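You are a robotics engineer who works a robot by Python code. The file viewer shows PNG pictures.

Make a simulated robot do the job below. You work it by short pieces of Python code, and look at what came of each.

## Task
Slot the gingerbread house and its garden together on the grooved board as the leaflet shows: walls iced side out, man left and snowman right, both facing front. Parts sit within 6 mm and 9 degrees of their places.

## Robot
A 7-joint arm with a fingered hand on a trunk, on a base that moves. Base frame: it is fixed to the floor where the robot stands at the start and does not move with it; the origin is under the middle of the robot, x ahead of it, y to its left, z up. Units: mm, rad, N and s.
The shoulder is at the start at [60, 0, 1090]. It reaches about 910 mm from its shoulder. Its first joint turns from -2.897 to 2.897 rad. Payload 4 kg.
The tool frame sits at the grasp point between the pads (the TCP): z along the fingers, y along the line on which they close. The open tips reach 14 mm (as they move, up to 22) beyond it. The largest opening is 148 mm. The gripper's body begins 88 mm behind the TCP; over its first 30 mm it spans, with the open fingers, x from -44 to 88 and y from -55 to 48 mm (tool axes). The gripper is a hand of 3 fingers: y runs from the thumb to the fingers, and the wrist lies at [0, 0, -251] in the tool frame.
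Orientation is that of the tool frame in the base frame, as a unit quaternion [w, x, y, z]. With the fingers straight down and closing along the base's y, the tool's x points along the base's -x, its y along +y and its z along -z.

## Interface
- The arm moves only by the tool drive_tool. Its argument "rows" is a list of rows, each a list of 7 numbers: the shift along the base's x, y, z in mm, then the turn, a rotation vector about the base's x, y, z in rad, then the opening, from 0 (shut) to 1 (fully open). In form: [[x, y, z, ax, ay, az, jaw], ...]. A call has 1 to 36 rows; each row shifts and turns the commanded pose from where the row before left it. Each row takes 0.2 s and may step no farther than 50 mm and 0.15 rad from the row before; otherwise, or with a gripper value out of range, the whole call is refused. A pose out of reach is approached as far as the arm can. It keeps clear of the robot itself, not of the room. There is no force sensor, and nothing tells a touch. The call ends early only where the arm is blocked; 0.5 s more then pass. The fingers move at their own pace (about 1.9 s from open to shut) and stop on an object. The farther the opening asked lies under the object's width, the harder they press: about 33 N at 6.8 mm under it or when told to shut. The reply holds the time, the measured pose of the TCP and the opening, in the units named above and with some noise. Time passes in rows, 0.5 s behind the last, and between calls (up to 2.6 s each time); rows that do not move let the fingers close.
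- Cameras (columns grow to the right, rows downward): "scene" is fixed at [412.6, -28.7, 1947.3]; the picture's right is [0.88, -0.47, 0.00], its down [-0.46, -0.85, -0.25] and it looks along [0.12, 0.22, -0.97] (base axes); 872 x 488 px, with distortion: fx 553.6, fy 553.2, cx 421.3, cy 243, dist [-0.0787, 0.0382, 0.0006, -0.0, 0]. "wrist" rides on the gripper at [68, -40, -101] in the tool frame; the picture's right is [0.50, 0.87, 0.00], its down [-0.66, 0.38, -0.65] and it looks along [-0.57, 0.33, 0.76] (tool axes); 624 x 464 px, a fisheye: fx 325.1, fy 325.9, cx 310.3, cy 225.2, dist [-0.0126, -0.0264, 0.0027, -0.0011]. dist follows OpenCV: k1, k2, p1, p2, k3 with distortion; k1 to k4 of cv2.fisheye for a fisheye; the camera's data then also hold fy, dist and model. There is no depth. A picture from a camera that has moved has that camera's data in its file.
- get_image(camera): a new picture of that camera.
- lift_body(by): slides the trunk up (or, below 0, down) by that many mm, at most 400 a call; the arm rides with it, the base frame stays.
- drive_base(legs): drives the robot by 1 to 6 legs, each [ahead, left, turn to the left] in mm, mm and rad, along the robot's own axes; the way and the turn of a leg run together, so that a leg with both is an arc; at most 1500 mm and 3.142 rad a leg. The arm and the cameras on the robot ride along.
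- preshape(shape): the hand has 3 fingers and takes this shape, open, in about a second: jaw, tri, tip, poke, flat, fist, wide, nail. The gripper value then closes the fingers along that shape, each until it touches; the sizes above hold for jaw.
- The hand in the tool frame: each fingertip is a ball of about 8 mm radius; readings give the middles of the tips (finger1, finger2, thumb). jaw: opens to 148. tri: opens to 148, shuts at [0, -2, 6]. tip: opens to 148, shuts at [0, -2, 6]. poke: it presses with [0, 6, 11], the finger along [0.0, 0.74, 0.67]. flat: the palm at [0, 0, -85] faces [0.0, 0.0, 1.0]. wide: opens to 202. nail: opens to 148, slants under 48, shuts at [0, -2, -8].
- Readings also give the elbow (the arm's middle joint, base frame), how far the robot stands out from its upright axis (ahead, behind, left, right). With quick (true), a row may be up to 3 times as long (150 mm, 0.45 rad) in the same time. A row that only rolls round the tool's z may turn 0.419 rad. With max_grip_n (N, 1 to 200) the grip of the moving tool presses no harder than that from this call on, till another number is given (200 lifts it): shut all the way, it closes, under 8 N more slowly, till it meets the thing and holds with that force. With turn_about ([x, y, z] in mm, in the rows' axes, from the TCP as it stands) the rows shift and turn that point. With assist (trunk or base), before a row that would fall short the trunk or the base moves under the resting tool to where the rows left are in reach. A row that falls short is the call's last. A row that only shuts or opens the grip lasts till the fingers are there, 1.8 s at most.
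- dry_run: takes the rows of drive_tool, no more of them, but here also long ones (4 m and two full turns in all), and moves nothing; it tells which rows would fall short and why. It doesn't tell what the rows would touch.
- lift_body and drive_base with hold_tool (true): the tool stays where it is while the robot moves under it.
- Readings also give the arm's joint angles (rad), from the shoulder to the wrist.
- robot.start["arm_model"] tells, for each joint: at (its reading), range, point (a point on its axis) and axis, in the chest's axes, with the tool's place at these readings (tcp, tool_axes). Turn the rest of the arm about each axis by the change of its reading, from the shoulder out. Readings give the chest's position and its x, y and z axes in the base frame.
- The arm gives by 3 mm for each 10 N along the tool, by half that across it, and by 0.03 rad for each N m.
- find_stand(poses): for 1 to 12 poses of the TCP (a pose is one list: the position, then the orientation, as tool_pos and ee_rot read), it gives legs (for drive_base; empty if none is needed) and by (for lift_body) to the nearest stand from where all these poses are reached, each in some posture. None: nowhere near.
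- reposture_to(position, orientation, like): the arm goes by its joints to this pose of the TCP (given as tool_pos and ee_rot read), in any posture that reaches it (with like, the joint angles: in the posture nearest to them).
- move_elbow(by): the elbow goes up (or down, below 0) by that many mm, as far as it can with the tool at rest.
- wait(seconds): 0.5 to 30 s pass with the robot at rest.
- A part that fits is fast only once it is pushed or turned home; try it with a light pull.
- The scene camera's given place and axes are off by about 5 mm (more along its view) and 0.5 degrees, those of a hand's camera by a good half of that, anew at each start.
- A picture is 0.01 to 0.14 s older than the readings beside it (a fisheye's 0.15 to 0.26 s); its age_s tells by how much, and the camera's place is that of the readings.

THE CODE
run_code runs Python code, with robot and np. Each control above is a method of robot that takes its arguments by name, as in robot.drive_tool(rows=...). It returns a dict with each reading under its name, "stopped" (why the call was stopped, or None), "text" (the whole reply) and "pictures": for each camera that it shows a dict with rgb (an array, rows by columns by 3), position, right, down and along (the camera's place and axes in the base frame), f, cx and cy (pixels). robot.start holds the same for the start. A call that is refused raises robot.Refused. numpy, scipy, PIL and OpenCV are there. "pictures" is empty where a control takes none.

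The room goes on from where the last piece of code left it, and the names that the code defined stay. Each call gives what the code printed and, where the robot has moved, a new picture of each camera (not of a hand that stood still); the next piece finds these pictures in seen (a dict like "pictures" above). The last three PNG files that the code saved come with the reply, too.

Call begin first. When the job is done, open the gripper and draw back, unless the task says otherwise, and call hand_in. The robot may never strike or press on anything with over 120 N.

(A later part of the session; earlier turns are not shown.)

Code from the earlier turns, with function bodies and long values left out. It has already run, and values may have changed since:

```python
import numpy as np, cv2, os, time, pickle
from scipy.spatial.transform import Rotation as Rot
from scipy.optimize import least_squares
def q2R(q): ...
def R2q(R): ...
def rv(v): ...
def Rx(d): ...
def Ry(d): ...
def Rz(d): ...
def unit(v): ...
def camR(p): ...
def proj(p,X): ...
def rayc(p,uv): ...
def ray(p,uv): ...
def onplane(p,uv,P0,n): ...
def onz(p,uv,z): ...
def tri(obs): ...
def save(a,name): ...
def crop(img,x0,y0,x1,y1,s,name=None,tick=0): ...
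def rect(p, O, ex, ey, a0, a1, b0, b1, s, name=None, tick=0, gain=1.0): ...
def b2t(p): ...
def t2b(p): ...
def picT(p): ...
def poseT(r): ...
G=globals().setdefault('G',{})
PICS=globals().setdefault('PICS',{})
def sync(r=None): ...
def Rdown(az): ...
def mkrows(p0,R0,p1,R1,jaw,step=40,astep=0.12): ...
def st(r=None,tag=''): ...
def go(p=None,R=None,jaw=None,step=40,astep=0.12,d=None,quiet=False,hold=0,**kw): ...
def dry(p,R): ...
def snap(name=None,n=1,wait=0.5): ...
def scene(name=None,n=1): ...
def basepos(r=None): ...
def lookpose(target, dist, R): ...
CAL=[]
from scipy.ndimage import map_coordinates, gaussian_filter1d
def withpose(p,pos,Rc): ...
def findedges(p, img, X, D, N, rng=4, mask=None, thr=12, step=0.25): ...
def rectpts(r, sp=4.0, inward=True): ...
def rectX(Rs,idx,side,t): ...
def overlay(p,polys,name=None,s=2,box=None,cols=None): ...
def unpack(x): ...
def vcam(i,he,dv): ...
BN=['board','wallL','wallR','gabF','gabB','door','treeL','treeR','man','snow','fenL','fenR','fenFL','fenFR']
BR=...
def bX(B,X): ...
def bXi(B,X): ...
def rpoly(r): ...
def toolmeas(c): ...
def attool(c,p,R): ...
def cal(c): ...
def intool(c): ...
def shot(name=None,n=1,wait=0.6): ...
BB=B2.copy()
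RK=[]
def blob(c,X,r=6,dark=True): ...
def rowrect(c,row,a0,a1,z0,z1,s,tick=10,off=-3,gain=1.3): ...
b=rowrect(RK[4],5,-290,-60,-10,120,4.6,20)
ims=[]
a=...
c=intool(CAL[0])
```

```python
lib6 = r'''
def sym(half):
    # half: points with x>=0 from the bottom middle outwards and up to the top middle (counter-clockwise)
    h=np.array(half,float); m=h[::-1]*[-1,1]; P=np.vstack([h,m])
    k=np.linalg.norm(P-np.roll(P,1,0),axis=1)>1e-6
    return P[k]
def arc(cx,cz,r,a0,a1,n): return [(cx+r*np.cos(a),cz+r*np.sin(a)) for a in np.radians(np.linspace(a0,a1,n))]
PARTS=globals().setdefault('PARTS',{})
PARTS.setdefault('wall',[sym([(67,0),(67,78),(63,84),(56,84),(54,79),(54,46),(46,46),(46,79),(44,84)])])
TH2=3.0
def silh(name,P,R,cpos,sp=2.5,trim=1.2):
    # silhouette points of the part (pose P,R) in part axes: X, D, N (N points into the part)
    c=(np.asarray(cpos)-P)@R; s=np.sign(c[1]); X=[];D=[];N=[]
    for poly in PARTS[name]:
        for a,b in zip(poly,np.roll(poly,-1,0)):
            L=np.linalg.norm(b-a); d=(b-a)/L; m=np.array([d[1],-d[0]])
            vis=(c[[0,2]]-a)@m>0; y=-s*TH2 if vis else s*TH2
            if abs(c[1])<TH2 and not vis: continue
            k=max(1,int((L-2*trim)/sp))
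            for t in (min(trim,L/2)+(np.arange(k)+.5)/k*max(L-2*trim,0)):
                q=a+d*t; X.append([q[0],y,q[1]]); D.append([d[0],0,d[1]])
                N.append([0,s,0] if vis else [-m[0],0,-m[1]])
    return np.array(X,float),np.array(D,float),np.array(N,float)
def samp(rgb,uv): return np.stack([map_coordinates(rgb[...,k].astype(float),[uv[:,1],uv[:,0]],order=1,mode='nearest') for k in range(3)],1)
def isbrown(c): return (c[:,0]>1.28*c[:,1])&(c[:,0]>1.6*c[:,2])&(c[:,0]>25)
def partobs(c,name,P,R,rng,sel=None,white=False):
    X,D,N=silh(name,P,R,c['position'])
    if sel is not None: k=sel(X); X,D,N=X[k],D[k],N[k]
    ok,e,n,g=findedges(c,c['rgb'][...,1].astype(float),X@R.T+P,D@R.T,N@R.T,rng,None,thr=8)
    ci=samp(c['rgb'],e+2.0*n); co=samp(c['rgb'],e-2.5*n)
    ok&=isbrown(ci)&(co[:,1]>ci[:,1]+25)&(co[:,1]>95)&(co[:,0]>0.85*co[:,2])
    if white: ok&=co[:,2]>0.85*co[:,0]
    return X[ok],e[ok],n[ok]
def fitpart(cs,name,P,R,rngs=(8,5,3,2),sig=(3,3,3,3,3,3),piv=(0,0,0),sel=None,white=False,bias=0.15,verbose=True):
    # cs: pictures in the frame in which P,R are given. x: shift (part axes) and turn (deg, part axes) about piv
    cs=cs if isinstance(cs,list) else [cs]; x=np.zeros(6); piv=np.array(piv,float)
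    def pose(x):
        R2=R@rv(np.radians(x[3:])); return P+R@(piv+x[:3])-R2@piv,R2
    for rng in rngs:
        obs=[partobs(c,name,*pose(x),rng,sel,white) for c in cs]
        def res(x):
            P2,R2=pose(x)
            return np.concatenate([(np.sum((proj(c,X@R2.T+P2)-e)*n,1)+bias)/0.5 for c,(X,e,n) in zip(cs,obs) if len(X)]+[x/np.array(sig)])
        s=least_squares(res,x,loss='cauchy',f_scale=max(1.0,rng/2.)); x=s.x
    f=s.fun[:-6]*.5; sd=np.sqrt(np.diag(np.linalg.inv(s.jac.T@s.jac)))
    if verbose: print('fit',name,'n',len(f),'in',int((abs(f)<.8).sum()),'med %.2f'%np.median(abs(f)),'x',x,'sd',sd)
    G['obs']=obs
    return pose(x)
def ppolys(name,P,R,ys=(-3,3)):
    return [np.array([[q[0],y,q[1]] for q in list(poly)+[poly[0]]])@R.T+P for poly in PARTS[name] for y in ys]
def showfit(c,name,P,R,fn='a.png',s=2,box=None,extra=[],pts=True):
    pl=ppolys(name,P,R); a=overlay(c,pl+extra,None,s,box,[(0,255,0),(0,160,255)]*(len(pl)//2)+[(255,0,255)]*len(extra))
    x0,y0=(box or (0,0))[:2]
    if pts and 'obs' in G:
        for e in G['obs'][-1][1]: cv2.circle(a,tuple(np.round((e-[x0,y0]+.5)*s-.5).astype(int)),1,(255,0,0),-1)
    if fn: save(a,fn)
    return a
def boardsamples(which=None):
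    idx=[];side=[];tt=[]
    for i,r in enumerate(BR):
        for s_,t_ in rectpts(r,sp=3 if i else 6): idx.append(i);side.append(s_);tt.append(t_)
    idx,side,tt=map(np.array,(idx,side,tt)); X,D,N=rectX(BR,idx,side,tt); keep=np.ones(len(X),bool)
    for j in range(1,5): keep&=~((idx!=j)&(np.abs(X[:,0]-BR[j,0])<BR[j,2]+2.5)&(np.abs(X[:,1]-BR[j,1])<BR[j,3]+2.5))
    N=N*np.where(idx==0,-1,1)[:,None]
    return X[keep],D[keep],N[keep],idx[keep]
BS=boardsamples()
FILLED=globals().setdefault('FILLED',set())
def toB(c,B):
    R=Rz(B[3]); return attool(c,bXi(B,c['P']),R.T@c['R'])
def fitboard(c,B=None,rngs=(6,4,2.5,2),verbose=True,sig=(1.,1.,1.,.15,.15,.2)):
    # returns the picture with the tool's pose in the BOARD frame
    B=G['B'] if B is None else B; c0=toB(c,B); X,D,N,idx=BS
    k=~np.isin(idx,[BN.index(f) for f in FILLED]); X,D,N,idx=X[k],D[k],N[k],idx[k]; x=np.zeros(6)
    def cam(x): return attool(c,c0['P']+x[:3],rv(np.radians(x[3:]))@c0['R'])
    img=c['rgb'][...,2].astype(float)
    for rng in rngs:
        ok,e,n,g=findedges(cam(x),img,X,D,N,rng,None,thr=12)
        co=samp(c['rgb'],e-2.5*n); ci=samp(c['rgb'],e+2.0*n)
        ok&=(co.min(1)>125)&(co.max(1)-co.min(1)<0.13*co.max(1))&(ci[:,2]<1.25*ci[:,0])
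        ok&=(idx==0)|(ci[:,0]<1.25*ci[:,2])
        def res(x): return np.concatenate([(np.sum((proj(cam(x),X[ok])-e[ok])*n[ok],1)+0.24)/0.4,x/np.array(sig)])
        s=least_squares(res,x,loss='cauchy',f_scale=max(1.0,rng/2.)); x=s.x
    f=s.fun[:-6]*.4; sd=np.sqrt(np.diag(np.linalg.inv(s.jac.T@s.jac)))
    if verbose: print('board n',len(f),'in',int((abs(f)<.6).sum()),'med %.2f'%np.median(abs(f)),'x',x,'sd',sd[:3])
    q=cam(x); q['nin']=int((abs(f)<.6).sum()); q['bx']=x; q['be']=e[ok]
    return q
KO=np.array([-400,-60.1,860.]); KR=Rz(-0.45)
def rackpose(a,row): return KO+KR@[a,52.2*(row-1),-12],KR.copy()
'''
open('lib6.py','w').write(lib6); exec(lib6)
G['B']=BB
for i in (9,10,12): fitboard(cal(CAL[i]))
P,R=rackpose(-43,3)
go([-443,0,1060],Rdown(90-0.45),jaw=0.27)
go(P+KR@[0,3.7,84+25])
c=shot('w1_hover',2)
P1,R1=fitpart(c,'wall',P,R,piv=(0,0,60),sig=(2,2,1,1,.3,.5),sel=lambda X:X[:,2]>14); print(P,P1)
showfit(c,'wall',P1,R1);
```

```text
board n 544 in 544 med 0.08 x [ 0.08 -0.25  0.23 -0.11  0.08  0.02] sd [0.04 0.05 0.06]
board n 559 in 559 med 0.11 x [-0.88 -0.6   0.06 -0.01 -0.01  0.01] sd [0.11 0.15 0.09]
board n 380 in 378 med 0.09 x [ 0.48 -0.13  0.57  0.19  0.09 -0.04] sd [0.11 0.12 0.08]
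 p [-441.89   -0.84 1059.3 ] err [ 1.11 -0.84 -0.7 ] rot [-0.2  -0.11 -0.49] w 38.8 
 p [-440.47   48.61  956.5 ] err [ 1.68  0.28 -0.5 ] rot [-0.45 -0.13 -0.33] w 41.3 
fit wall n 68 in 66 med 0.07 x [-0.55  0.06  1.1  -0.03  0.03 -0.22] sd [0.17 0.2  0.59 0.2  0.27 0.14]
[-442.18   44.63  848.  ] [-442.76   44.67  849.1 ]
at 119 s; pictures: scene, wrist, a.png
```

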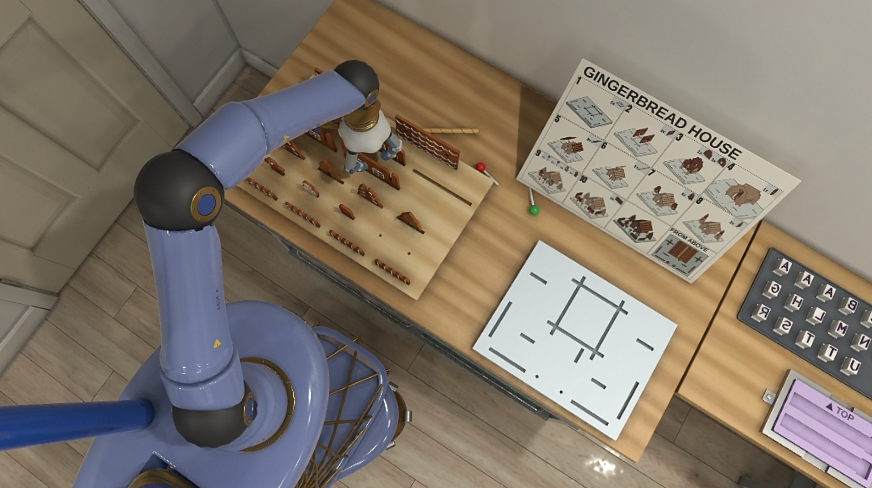

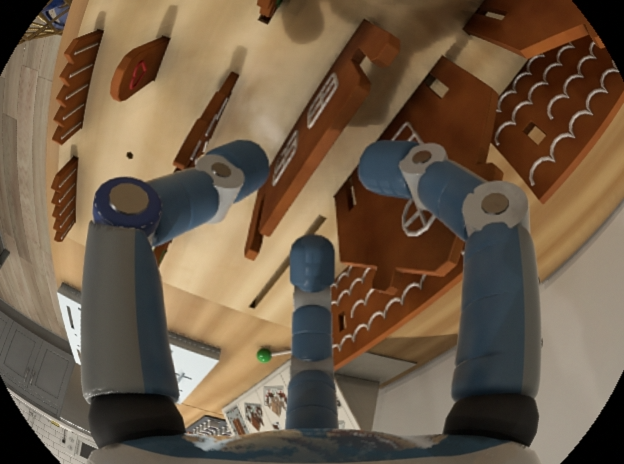

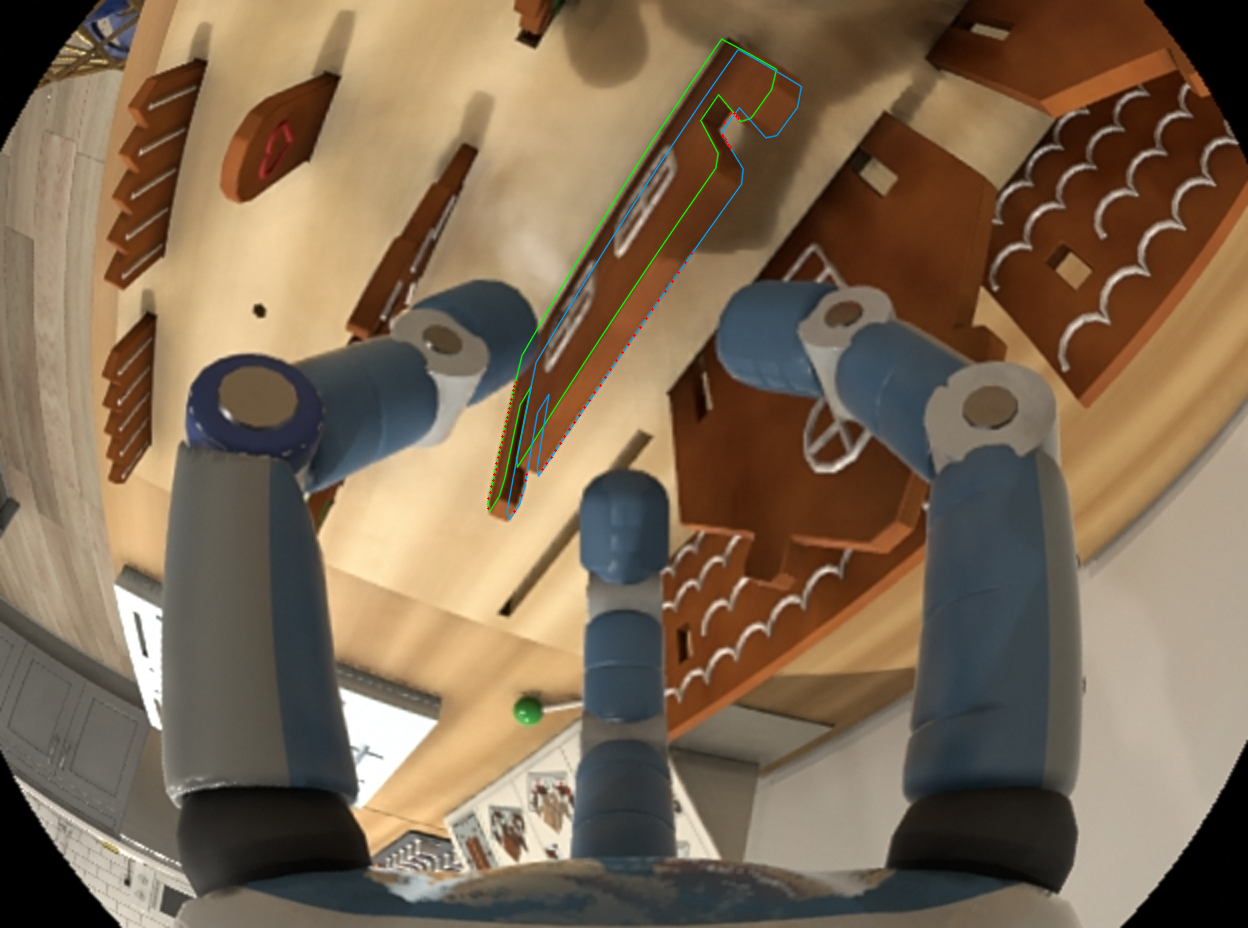

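```python
def rel(c,P,R): return (P-c['P'])@c['R'], c['R'].T@R
def showrel(Pt,Rt,Rn,tag='in hand'): print(tag,Pt,'turn(part axes)',np.degrees(Rot.from_matrix(Rn.T@Rt).as_rotvec()))
RN=Rdown(90).T   # part axes in the tool for a straight grip with the thumb on the iced side
Pt,Rt=rel(c,P1,R1); showrel(Pt,Rt,RN)
go(G['p']+G['R']@(Pt-[0,-3.7,76]),step=15)
r=go(jaw=0,max_grip_n=15); c=shot('w1_grip',2); print(c['w'],c['tips'].tolist())
Pt,Rt=fitpart(intool(c),'wall',np.array([0,-3.7,76.]),RN,piv=(0,0,70),sel=lambda X:X[:,2]>14); showrel(Pt,Rt,RN)
showfit(intool(c),'wall',Pt,Rt,s=2,box=(150,0,480,330));
```

```text
in hand [  0.96  -3.61 107.08] turn(part axes) [0.18 0.05 0.05]
 p [-442.53   47.02  926.3 ] err [ 0.58 -1.41  0.38] rot [-0.3  -0.17 -0.23] w 41.3 
 p [-442.38   47.28  926.3 ] err [ 0.73 -1.15  0.38] rot [-0.26 -0.02 -0.23] w 9.2 
7.8 [[7.5, 5.5, 2.9], [-3.5, 5.1, 4.2], [0.6, -11.5, 5.3]]
fit wall n 37 in 36 med 0.08 x [-0.46  0.13 -0.07 -0.23 -0.35 -0.33] sd [1.05 0.97 2.07 0.49 1.48 0.64]
in hand [ 0.03 -3.85 76.06] turn(part axes) [-0.23 -0.35 -0.33]
at 122 s; pictures: scene, wrist, a.png
```

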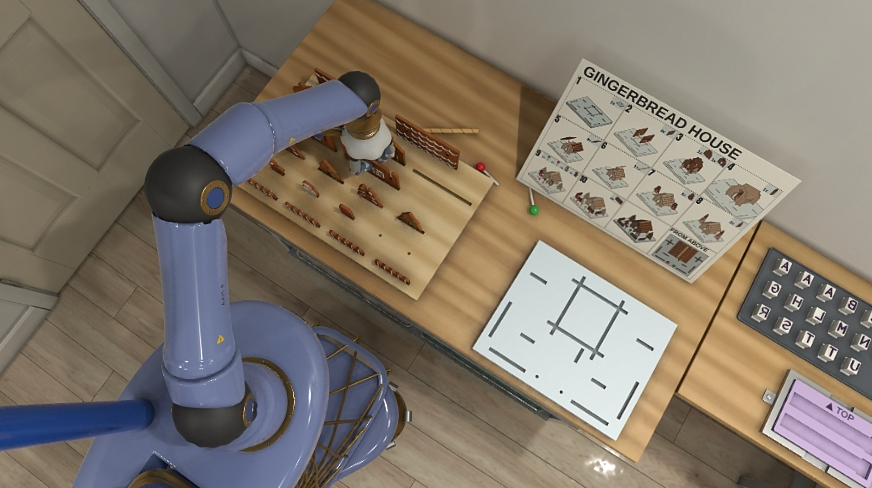

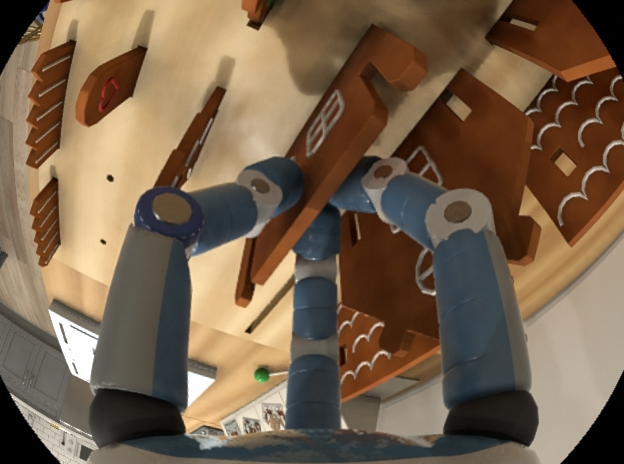

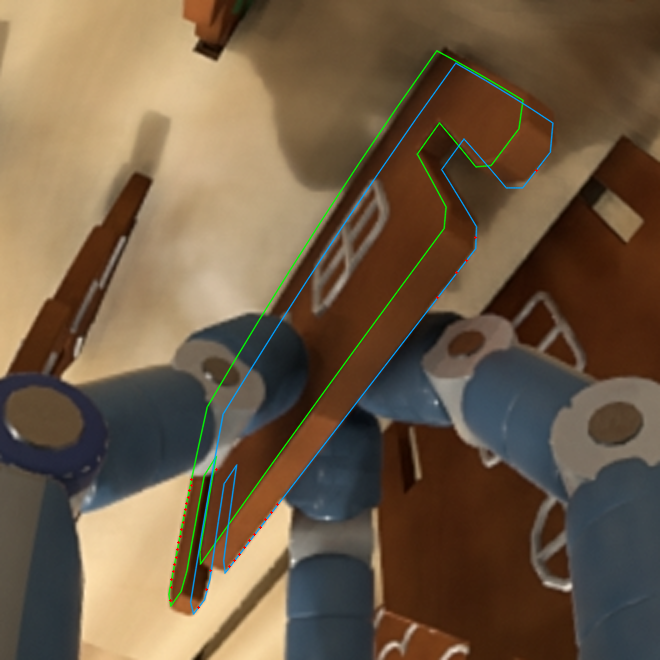

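```python
go(d=[0,0,20],step=5); c=shot('w1_lift',1); print(c['w'],c['tips'].tolist())
Pt,Rt=fitpart(intool(c),'wall',Pt,Rt,piv=(0,0,70),sig=(3,3,3,8,5,5)); showrel(Pt,Rt,RN)
showfit(intool(c),'wall',Pt,Rt,s=2,box=(150,0,480,330));
```

```text
p [-441.9    48.73  945.6 ] err [ 1.21  0.3  -0.32] rot [-0.16  0.04 -0.33] w 7.5 
7.7 [[7.0, 3.6, 3.0], [-5.2, 4.3, 4.3], [0.3, -12.0, 6.0]]
fit wall n 66 in 56 med 0.29 x [-1.05  0.01 -1.89 -1.52  0.41  1.05] sd [0.28 0.23 0.65 0.13 0.28 0.12]
in hand [ 1.56 -5.7  77.93] turn(part axes) [-1.76  0.06  0.72]
at 124 s; pictures: scene, wrist, a.png
```

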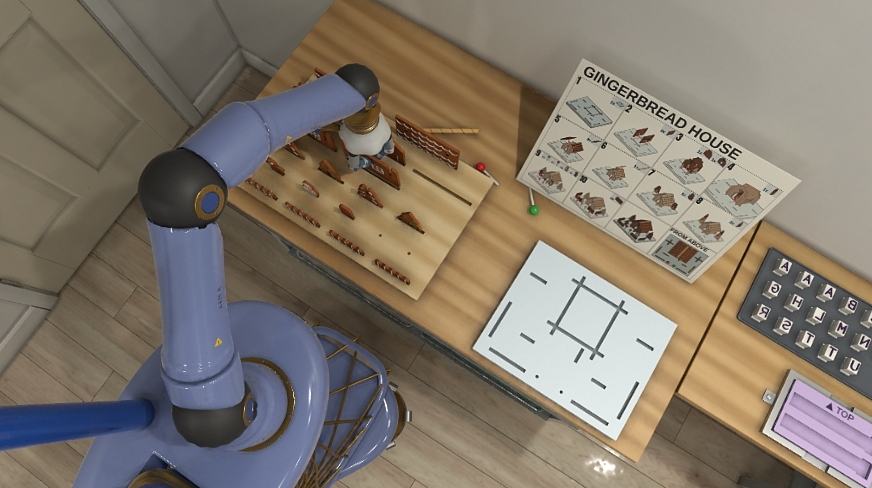

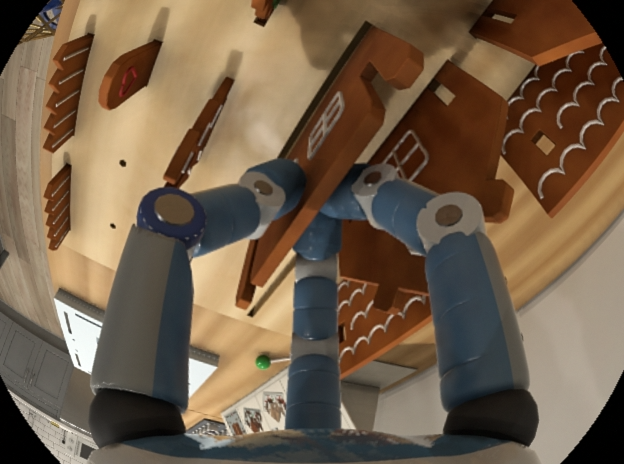

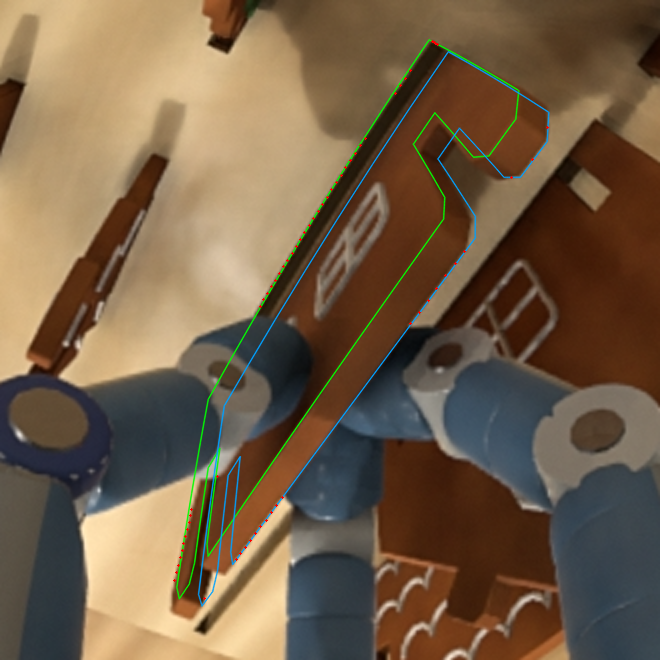

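```python
lib7 = r'''
def base_to(u,v=-513,rs=True):
    (bu,bv),h=basepos(robot.wait(seconds=0.5)); d=Rz(-h)[:2,:2]@np.array([u-bu,v-bv])
    if np.linalg.norm(d)<15: return
    r=robot.drive_base(legs=[[float(d[1]),float(-d[0]),float(-np.radians(h))]])
    if r['stopped']: print(r['text'])
    r=robot.wait(seconds=0.6); sync(r); print('base',basepos(r),G['p'])
def goB(p,R,**kw):
    B=G['B']; return go(bX(B,p),Rz(B[3])@R,**kw)
def rel(c,P,R): return (P-c['P'])@c['R'], c['R'].T@R
def degs(R): return np.degrees(Rot.from_matrix(R).as_rotvec())
def showrel(Pt,Rt,Rn,tag='in hand'): print(tag,Pt,'turn(part axes)',degs(Rn.T@Rt))
RN=Rdown(90).T
def toolfor(Pg,Rg,Pt,Rt):
    R=Rg@Rt.T; return Pg-R@Pt,R
'''
open('lib7.py','w').write(lib7); exec(lib7)
go([G['p'][0],G['p'][1],1080],step=30)
go([-400,-40,1080])
base_to(0)
goB([45,45,200],Rdown(180)); goB([70,0,76+40],Rdown(180))
c=shot('w1_b',3); print(c['w'],c['tips'].tolist()); cb=fitboard(c)
Pt,Rt=fitpart(intool(c),'wall',np.array([0,-3.7,76.]),RN,piv=(0,0,70),sig=(3,3,3,8,5,5),white=True); showrel(Pt,Rt,RN)
showfit(intool(c),'wall',Pt,Rt,s=3,box=(190,0,460,330));
```

```text
p [-442.77   48.42 1079.8 ] err [ 0.35 -0.01 -0.2 ] rot [-0.1  -0.06 -0.23] w 7.5 
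 p [-398.12  -39.4  1078.2 ] err [ 1.88  0.6  -1.8 ] rot [-0.1  -0.06 -0.23] w 7.5 
base (array([  -6.95, -514.52]), np.float64(-0.2645608893018536)) [ -45.13  -37.73 1079.4 ]
 p [ 129.2    14.24 1058.2 ] err [-0.9  -1.69 -1.31] rot [-0.17 -0.19 -0.18] w 7.7 
 p [152.23 -31.05 974.7 ] err [-2.13 -1.58 -0.81] rot [-0.03 -0.11 -0.32] w 7.7 
7.7 [[7.8, 3.9, 4.0], [-4.1, 4.2, 3.6], [0.3, -12.0, 6.0]]
board n 420 in 419 med 0.08 x [ 0.29 -0.6   0.11  0.04 -0.03  0.02] sd [0.1  0.1  0.09]
fit wall n 93 in 89 med 0.13 x [-1.82 -1.67  4.23  2.35 -0.87  2.18] sd [0.05 0.13 0.43 0.07 0.11 0.1 ]
in hand [ 0.81 -2.47 71.7 ] turn(part axes) [ 2.35 -0.87  2.18]
at 135 s; pictures: scene, wrist, a.png
```

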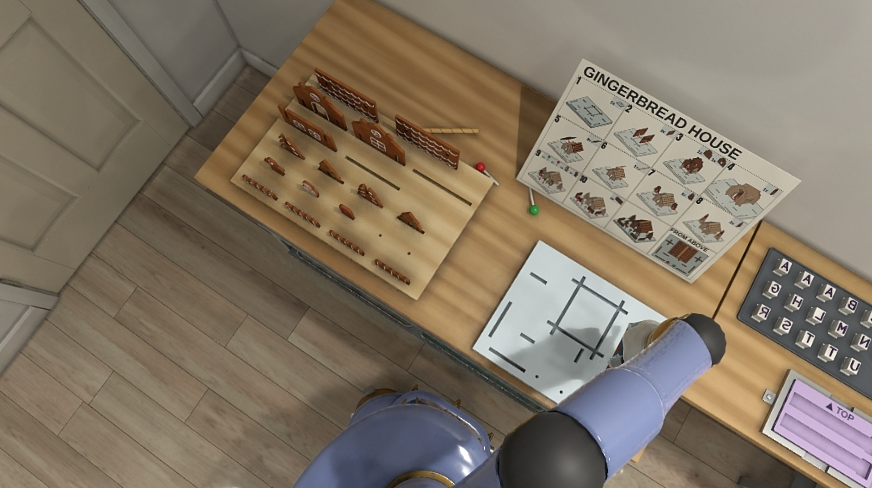

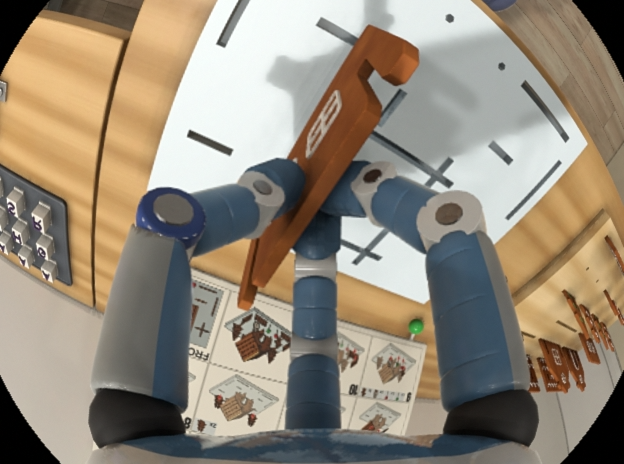

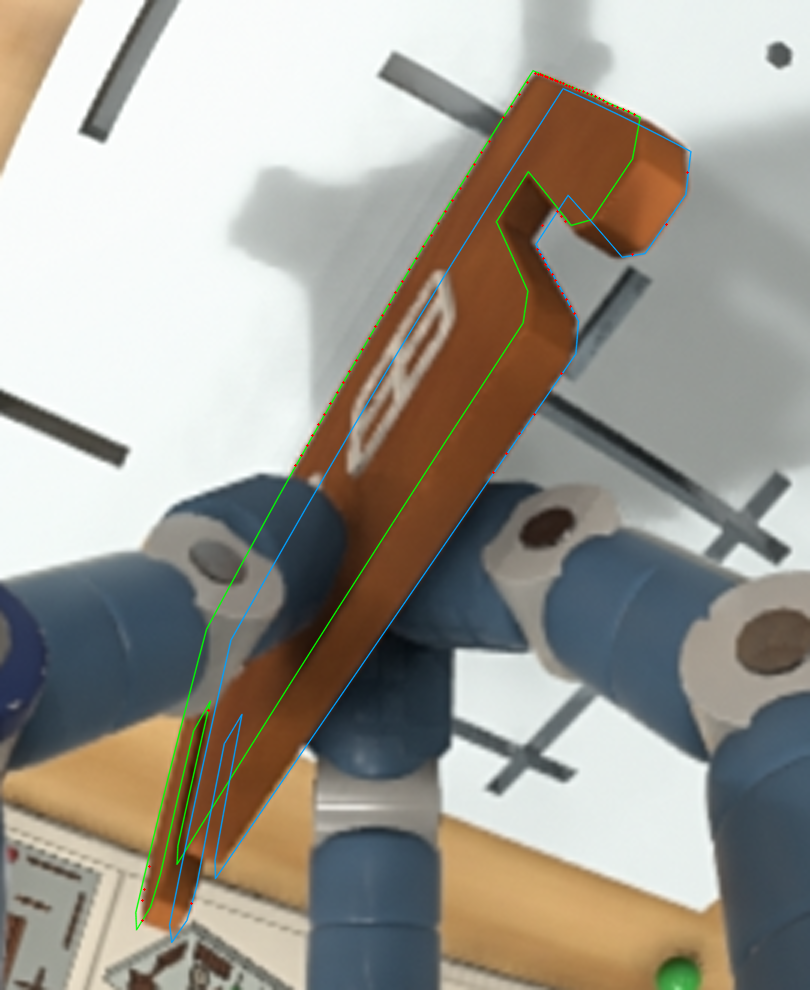

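```python
lib8 = r'''
def coledges(p,X,D,N,rng,test,step=0.25,thr=7):
    # N points to the 'inside'. test(ci,co)->bool
    uv=proj(p,X); t=proj(p,X+D*0.5)-uv; t/=np.linalg.norm(t,axis=1)[:,None]+1e-9
    n=np.stack([-t[:,1],t[:,0]],1); n*=np.sign(np.sum((proj(p,X+N*0.5)-uv)*n,1))[:,None]
    mg=2.5; ss=np.arange(-rng-mg,rng+mg+1e-6,step); rgb=p['rgb'].astype(np.float32); pr=0
    for k in (-1,0,1):
        P=(uv[:,None,:]+ss[None,:,None]*n[:,None,:]+k*0.8*t[:,None,:]).astype(np.float32)
        pr=pr+np.stack([map_coordinates(rgb[...,j],[P[...,1],P[...,0]],order=1,mode='nearest') for j in range(3)],-1)/3
    g=np.linalg.norm(gaussian_filter1d(pr,0.6/step,axis=1,order=1)/step,axis=2)/1.73
    m=int(mg/step); d=int(2.0/step); L=len(ss); gi=g[:,m:L-m]
    pk=(gi>=g[:,m-1:L-m-1])&(gi>g[:,m+1:L-m+1])&(gi>thr)
    ci=pr[:,m+d:L-m+d]; co=pr[:,m-d:L-m-d]
    pk&=test(ci,co)
    sc=np.where(pk,np.sqrt(gi)/(1+(ss[m:L-m]/rng)**2*2),0); i=np.argmax(sc,1); a=np.arange(len(X)); ok=sc[a,i]>0; i=i+m
    g0,g1,g2=g[a,i-1],g[a,i],g[a,i+1]; den=np.minimum(g0-2*g1+g2,-1e-9)
    e=uv+(ss[i]+step*np.clip(0.5*(g0-g2)/den,-1,1))[:,None]*n; H,W=rgb.shape[:2]
    ok&=(uv[:,0]>4)&(uv[:,0]<W-5)&(uv[:,1]>4)&(uv[:,1]<H-5)
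    if p['model']=='fisheye': ok&=np.hypot(uv[:,0]-312,uv[:,1]-232)<318
    return ok,e,n,g1
def brown(c): return (c[...,0]>1.45*c[...,1])&(c[...,0]>1.9*c[...,2])&(c[...,0]>35)
def finger(c): return c[...,2]>1.1*c[...,0]
def t_sil(ci,co): return brown(ci)&(co[...,0]<1.42*co[...,1])&(co[...,1]>ci[...,1]+22)&(co[...,1]>70)&~finger(co)
def t_white(ci,co): return t_sil(ci,co)&(co[...,2]>0.8*co[...,0])
def t_any(ci,co): return brown(ci)&(t_sil(ci,co)|finger(co))
def t_int(ci,co): return brown(ci)&brown(co)
def esamples(name,P,R,cpos,sp=2.5,trim=1.2,polys=None):
    # rows: polygon, edge, t, y, kind(0 near-face silhouette, 1 far-face silhouette, 2 crease)
    c=(np.asarray(cpos)-P)@R; s=np.sign(c[1]); out=[]
    for j,poly in enumerate(polys or PARTS[name]):
        for i,(a,b) in enumerate(zip(poly,np.roll(poly,-1,0))):
            L=np.linalg.norm(b-a); d=(b-a)/L; m=np.array([d[1],-d[0]]); h=(c[[0,2]]-a)@m
            k=max(1,int((L-2*trim)/sp))
            for t in (min(trim,L/2)+(np.arange(k)+.5)/k*max(L-2*trim,0))/L:
                if h>0:
                    out.append((j,i,t,-s*TH2,1))
                    if h>12: out.append((j,i,t,s*TH2,2))
                else: out.append((j,i,t,s*TH2,0))
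    return np.array(out)
def epoints(polys,S):
    off=np.cumsum([0]+[len(p) for p in polys]); A=np.vstack(polys); Bp=np.vstack([np.roll(p,-1,0) for p in polys])
    k=off[S[:,0].astype(int)]+S[:,1].astype(int); a,b=A[k],Bp[k]; q=a+(b-a)*S[:,2:3]; d=(b-a)/np.linalg.norm(b-a,axis=1)[:,None]; z=0*S[:,3]
    X=np.stack([q[:,0],S[:,3],q[:,1]],1); D=np.stack([d[:,0],z,d[:,1]],1)
    N=np.where((S[:,4]==1)[:,None],np.stack([z,-np.sign(S[:,3]),z],1),np.stack([-d[:,1],z,d[:,0]],1))
    return X,D,N
def selfhidden(polys,X,c):
    hid=np.zeros(len(X),bool)
    from matplotlib.path import Path
    return hid
def inpoly(polys,Q):
    r=np.zeros(len(Q),bool)
    for p in polys:
        a=p[None]; b=np.roll(p,-1,0)[None]; x=Q[:,0:1]; y=Q[:,1:2]
        cr=((a[...,1]>y)!=(b[...,1]>y))&(x<(b[...,0]-a[...,0])*(y-a[...,1])/(b[...,1]-a[...,1]+1e-12)+a[...,0])
        r^=(cr.sum(1)%2==1)
    return r
def hidden(polys,X,N,c):
    # does the sight line through a point just outside the edge meet the plate elsewhere?
    Y=X-0.4*N*(np.abs(N[:,1:2])<.5)-0.4*N*(np.abs(N[:,1:2])>.5); d=c-Y; hid=np.zeros(len(X),bool)
    for y in (-2.6,-1.3,0,1.3,2.6):
        t=(y-Y[:,1])/d[:,1]; Q=Y+t[:,None]*d; hid|=inpoly(polys,Q[:,[0,2]])&(t>0)
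    return hid
def partobs2(c,polys,P,R,rng,sel=None,test=t_sil,crease=True):
    S=esamples(None,P,R,c['position'],polys=polys); X,D,N=epoints(polys,S)
    k=~hidden(polys,X,N,(c['position']-P)@R)
    if sel is not None: k&=sel(X)
    S,X,D,N=S[k],X[k],D[k],N[k]; o=[]
    for kind,tst,r,thr in ((S[:,4]<2,test,rng,7),(S[:,4]==2,t_int,min(rng,2),3.0)):
        if not kind.any() or (tst is t_int and (not crease or rng>3)): continue
        ok,e,n,g=coledges(c,X[kind]@R.T+P,D[kind]@R.T,N[kind]@R.T,r,tst,thr=thr); o.append((S[kind][ok],e[ok],n[ok]))
    S,e,n=[np.concatenate([q[i] for q in o]) for i in range(3)]
    return S,e,n,np.where(S[:,4]==2,0.,0.2),np.where(S[:,4]==2,0.8,0.4)
def fitpart(cs,name,P,R,rngs=(8,5,3,2),sig=(3,3,3,3,3,3),piv=(0,0,0),sel=None,test=t_sil,crease=True,verbose=True):
    cs=cs if isinstance(cs,list) else [cs]; x=np.zeros(6); piv=np.array(piv,float); polys=PARTS[name]
    def pose(x):
        R2=R@rv(np.radians(x[3:])); return P+R@(piv+x[:3])-R2@piv,R2
    for rng in rngs:
        obs=[partobs2(c,polys,*pose(x),rng,sel,test,crease) for c in cs]; Xs=[epoints(polys,o[0])[0] for o in obs]
        def res(x):
            P2,R2=pose(x)
            return np.concatenate([(np.sum((proj(c,X@R2.T+P2)-e)*n,1)+b)/w for c,X,(S,e,n,b,w) in zip(cs,Xs,obs) if len(X)]+[x/np.array(sig)])
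        fs=max(1.0,rng/2.)
        def rres(x):
            r=res(x); a=r[:-6]; return np.concatenate([np.sign(a)*fs*np.sqrt(np.log1p((a/fs)**2)),r[-6:]])
        s=least_squares(rres,x); x=s.x
    f=res(x)[:-6]*.4; sd=np.sqrt(np.diag(np.linalg.inv(s.jac.T@s.jac)))
    if verbose: print('fit',name,'n',len(f),'in',int((abs(f)<.6).sum()),'med %.2f'%np.median(abs(f)),'x',x,'sd',sd)
    G['obs']=obs
    return pose(x)
def fitdims(mk,d0,dsig,items,rngs=(4,3,2,2)):
    # items: (picture, P, R, sig, sel, test)
    d0=np.array(d0,float); nd=len(d0); x=np.concatenate([d0,np.zeros(6*len(items))])
    def pose(k,x):
        y=x[nd+6*k:nd+6*k+6]; return items[k][1]+items[k][2]@y[:3],items[k][2]@rv(np.radians(y[3:]))
    for rng in rngs:
        obs=[partobs2(it[0],mk(x[:nd]),*pose(k,x),rng,it[4],it[5]) for k,it in enumerate(items)]
        def res(x):
            polys=mk(x[:nd]); o=[]
            for k,(S,e,n,b,w) in enumerate(obs):
                P,R=pose(k,x); a=(np.sum((proj(items[k][0],epoints(polys,S)[0]@R.T+P)-e)*n,1)+b)/w; fs=max(1,rng/2)
                o.append(np.sign(a)*fs*np.sqrt(np.log1p((a/fs)**2))); o.append(x[nd+6*k:nd+6*k+6]/np.array(items[k][3]))
            return np.concatenate(o+[(x[:nd]-d0)/np.array(dsig)])
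        s=least_squares(res,x); x=s.x
    sd=np.sqrt(np.diag(np.linalg.inv(s.jac.T@s.jac))); print('dims',x[:nd],'sd',sd[:nd],'n',[len(o[0]) for o in obs]); print(x[nd:].reshape(-1,6))
    G['obs']=obs
    return x[:nd],[pose(k,x) for k in range(len(items))]
'''
open('lib8.py','w').write(lib8); exec(lib8)
def mkwall(d):
    L,H,sw,sb,cw,ch,ew,eh=d
    return [sym([(L,0),(L,H-eh),(L-ew,H),(50+sw+cw,H),(50+sw,H-ch),(50+sw,sb),(50-sw,sb),(50-sw,H-ch),(50-sw-cw,H)])]
up=lambda X:X[:,2]>14
rs=(1.5,1,.7,1,.3,.4)
items=[(RK[i],*rackpose(-43,3),rs,up,t_sil) for i in (0,3,4)]+[(PICS['w1_hover'],*rackpose(-43,3),rs,up,t_sil),(intool(PICS['w1_b']),np.array([0.5,-3,75.]),RN@Rz(1.5)@Rx(1.5),(3,3,2,3,3,3),None,t_sil)]
d,poses=fitdims(mkwall,[68,84,4,46,2,5,4,6],[1,1,.5,1,1,2,2,2],items)
PARTS['wall']=mkwall(d); Pt,Rt=poses[-1]; showrel(Pt,Rt,RN)
showfit(intool(PICS['w1_b']),'wall',Pt,Rt,s=3,box=(190,0,460,330));
```

```text
dims [67.98 84.93  3.86 44.19  2.53  5.89  3.92  7.82] sd [0.06 0.37 0.03 0.44 0.67 1.55 0.32 0.66] n [157, 121, 200, 141, 177]
[[ 0.12 -0.22  0.04  0.03 -0.22 -0.25]
 [-0.69  0.78 -0.28 -0.14 -0.05  0.05]
 [-0.95 -0.13  0.   -0.03  0.29  0.06]
 [-1.06 -0.    0.04 -0.12  0.28 -0.12]
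 [ 0.63  1.23 -1.28  0.45 -1.01  0.41]]
in hand [-0.1  -1.72 76.25] turn(part axes) [ 1.96 -0.99  1.9 ]
at 135 s; pictures: a.png
```

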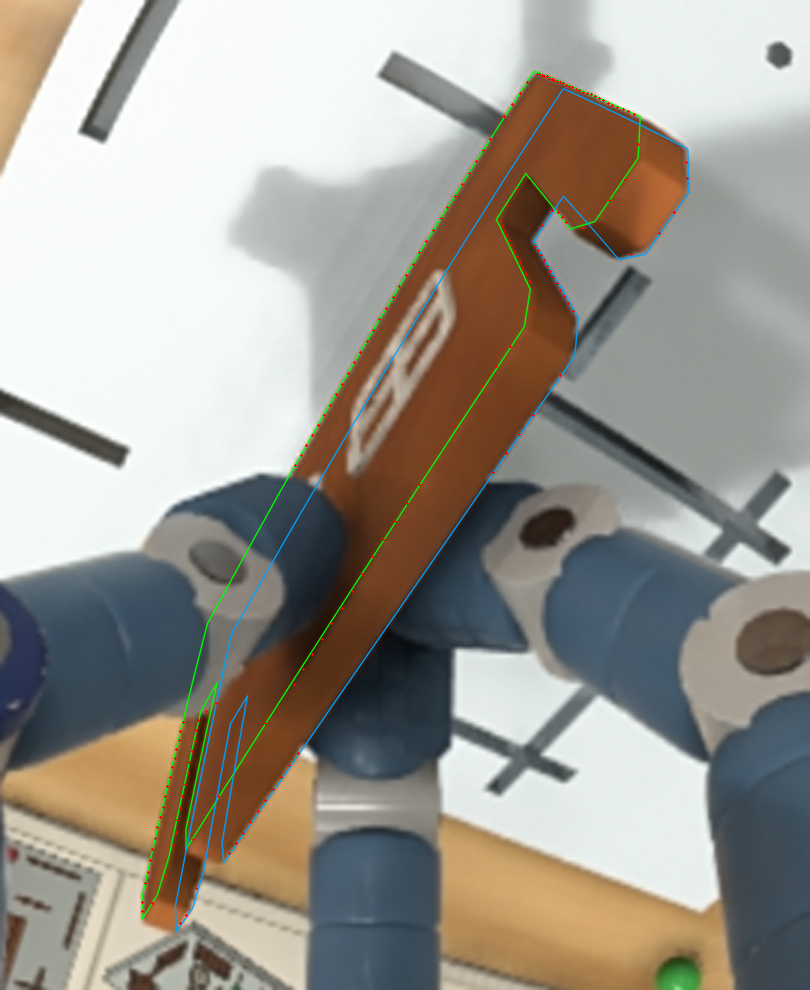

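```python
lib9 = r'''
def hold(name,Pt,Rt,piv): G['name']=name; G['Pt']=np.array(Pt,float); G['Rt']=Rt; G['piv']=np.array(piv,float)
def measure(refit=True,sel=lambda X:X[:,2]>3,n=1,sig=(.7,.7,.7,.7,.7,.7),rngs=(4,2.5,2),verbose=False,test=t_sil,wait=0.6):
    c=shot(None,n,wait); cb=fitboard(c,verbose=verbose); G['cb']=cb; G['c']=c
    if cb['nin']<60 or np.linalg.norm(cb['bx'][:3])>3.5: print('board fit doubtful',cb['nin'],cb['bx']); raise RuntimeError('board')
    Pt,Rt=G['Pt'],G['Rt']
    if refit:
        Pt,Rt=fitpart(intool(c),G['name'],Pt,Rt,rngs=rngs,sig=sig,piv=G['piv'],sel=sel,test=test,verbose=verbose)
    G['slip']=np.concatenate([(Pt-G['Pt'])@G['Rt'],degs(G['Rt'].T@Rt)]); G['Pt2'],G['Rt2']=Pt,Rt
    return cb
def perr(cb,Pg,Rg,new=False):
    Pt,Rt=(G['Pt2'],G['Rt2']) if new else (G['Pt'],G['Rt'])
    P=cb['P']+cb['R']@Pt; R=cb['R']@Rt
    return (P-Pg)@Rg,degs(Rg.T@R)
def correct(cb,Pg,Rg,step=10,gain=1.0):
    pt,Rt_=toolfor(np.asarray(Pg,float),Rg,G['Pt'],G['Rt']); RB=Rz(G['B'][3])
    dR=rv(gain*Rot.from_matrix(RB@Rt_@cb['R'].T@RB.T).as_rotvec())
    go(G['p']+gain*(RB@(pt-cb['P'])),dR@G['R'],step=step,astep=0.06,quiet=True)
def servo(Pg,Rg,n=5,tol=(0.3,0.15,0.6),atol=(0.4,0.25,0.15),**kw):
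    Pg=np.asarray(Pg,float)
    for i in range(n):
        cb=measure(**kw); e,a=perr(cb,Pg,Rg); print(' err',e,a,'slip',G['slip'],'nb',cb['nin'])
        if (np.abs(e)<tol).all() and (np.abs(a)<atol).all(): return True
        if i<n-1: correct(cb,Pg,Rg)
    return False
def approach(Pg,Rg,step=25):
    goB(*toolfor(np.asarray(Pg,float),Rg,G['Pt'],G['Rt']),step=step,quiet=True)
def view(fn='a.png',s=3,box=(190,0,460,330),which=None,new=True,extra=[]):
    cb=G['cb']; Pt,Rt=(G['Pt2'],G['Rt2']) if new else (G['Pt'],G['Rt'])
    a=showfit(cb,G['name'],cb['P']+cb['R']@Pt,cb['R']@Rt,None,s,box,[rpoly(BR[BN.index(w)]) for w in (which or [])]+extra,pts=False)
    b=crop(cb['rgb'],*box,s); save(np.hstack([a,b]),fn)
'''
open('lib9.py','w').write(lib9); exec(lib9)
hold('wall',Pt,Rt,(0,0,70)); Rg=Rz(90)
approach([45,45,20],Rg); servo([45,45,20],Rg,n=2)
correct(G['cb'],[45,45,4],Rg); servo([45,45,4],Rg)
view(which=['wallR'])
```

```text
err [-1.59  1.83  0.06] [0.23 0.02 0.2 ] slip [ 0.07 -0.06 -0.07 -0.06 -0.05  0.01] nb 350
 err [ 0.34 -0.71  0.24] [-0.15 -0.24 -0.28] slip [-0.01 -0.11 -0.07 -0.1   0.02  0.03] nb 332
 err [-1.28  0.06 -0.18] [-0.04  0.45 -0.29] slip [ 0.05 -0.05  0.02 -0.04 -0.04  0.03] nb 297
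 err [ 0.53 -0.48  0.29] [-0.2  -0.22  0.2 ] slip [ 0.01 -0.08 -0.01 -0.05 -0.    0.05] nb 294
 err [ 0.32  0.27 -0.62] [0.23 0.06 0.21] slip [-0.09 -0.19 -0.11 -0.16  0.08  0.07] nb 294
 err [-0.67  0.22 -0.39] [ 0.03 -0.06 -0.11] slip [ 0.04 -0.16 -0.11 -0.14 -0.03  0.05] nb 293
 err [-0.11 -0.09  0.02] [ 0.03 -0.06 -0.11] slip [-0.02 -0.18 -0.11 -0.15  0.01  0.07] nb 293
at 144 s; pictures: scene, wrist, a.png
```

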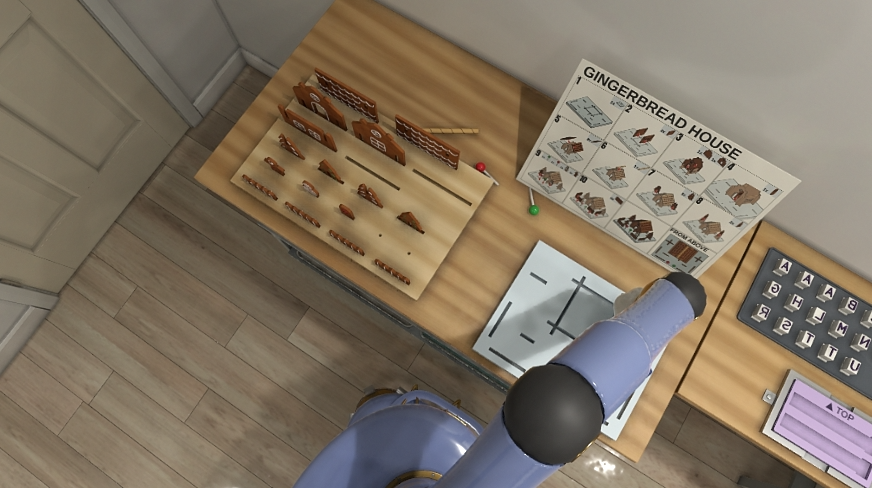

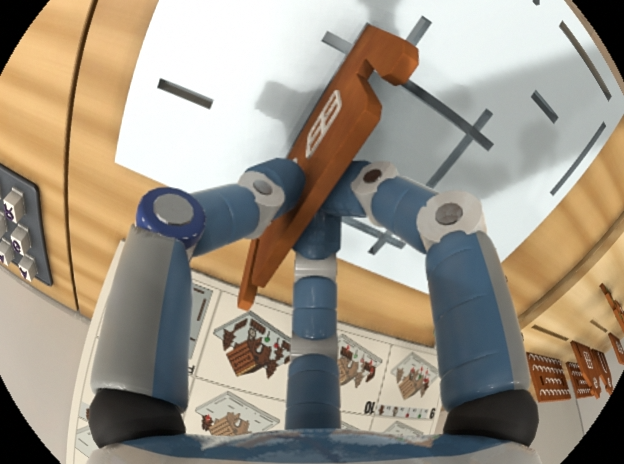

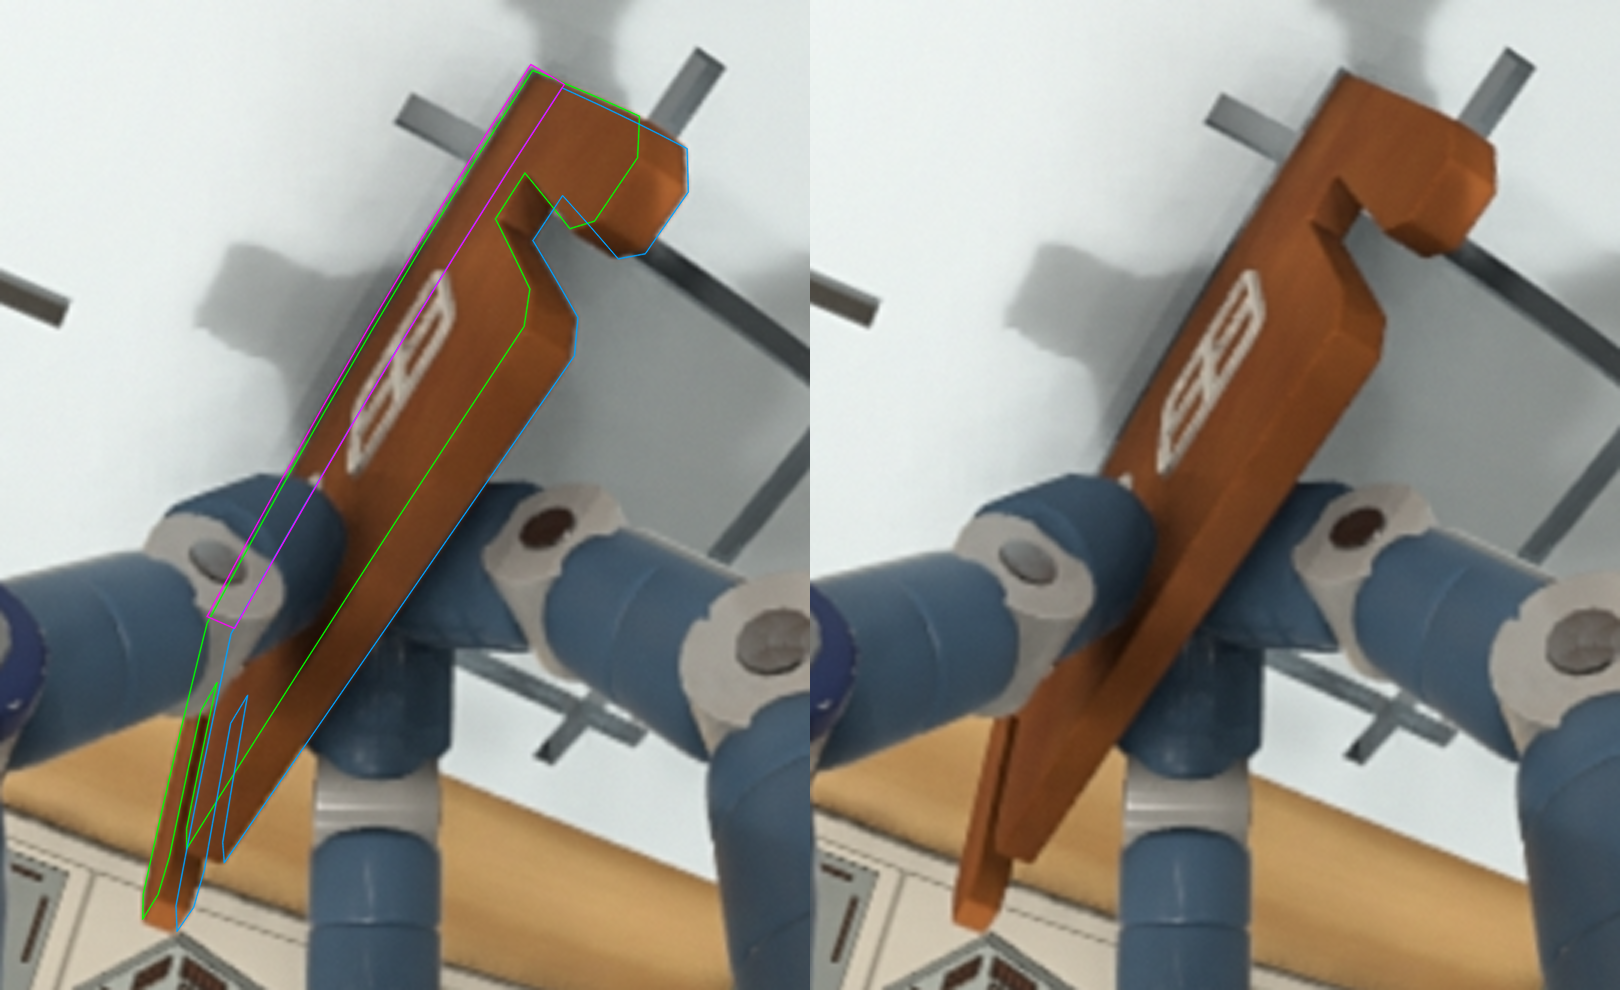

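```python
lib10 = r'''
def nudge(cb,Pg,Rg,gain=(0.7,0.7,1.0),step=2.0):
    # translation only
    e,a=perr(cb,np.asarray(Pg,float),Rg); go(d=-Rz(G['B'][3])@Rg@(e*np.array(gain)),step=step,quiet=True)
def lower(P0,Rg,hs,lim=1.3,gain=(0.7,0.7,1.0),**kw):
    for h in hs:
        Pg=np.asarray(P0,float)+[0,0,h]; nudge(G['cb'],Pg,Rg,gain); cb=measure(**kw); e,a=perr(cb,Pg,Rg); e2,a2=perr(cb,Pg,Rg,True)
        print(' h',h,'err',e,a,'slip',G['slip'],'part',e2)
        if G['slip'][2]>lim or e[2]>lim+0.4 or np.abs(G['slip'][3:]).max()>2: print('contact?'); return False
    return True
'''
open('lib10.py','w').write(lib10); exec(lib10)
ok=lower([45,45,0],Rg,[2,0,-2,-4])
view(which=['wallR'],s=2,box=(150,0,480,330))
```

```text
h 2 err [ 0.04 -0.09  0.56] [ 0.02 -0.05 -0.1 ] slip [-0.06 -0.21 -0.14 -0.18  0.05  0.07] part [-0.02 -0.3   0.43]
 h 0 err [ 0.37  0.05 -0.33] [ 0.04 -0.06 -0.11] slip [-0.05 -0.16 -0.02 -0.12  0.04  0.08] part [ 0.32 -0.12 -0.35]
 h -2 err [0.49 0.06 0.29] [ 0.03 -0.05 -0.1 ] slip [-0.15 -0.22 -0.04 -0.16  0.13  0.1 ] part [ 0.34 -0.16  0.25]
 h -4 err [-0.09 -0.43 -0.06] [ 0.05 -0.07 -0.11] slip [ 0.02 -0.02 -0.08 -0.03 -0.02  0.03] part [-0.06 -0.45 -0.13]
at 149 s; pictures: scene, wrist, a.png
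```

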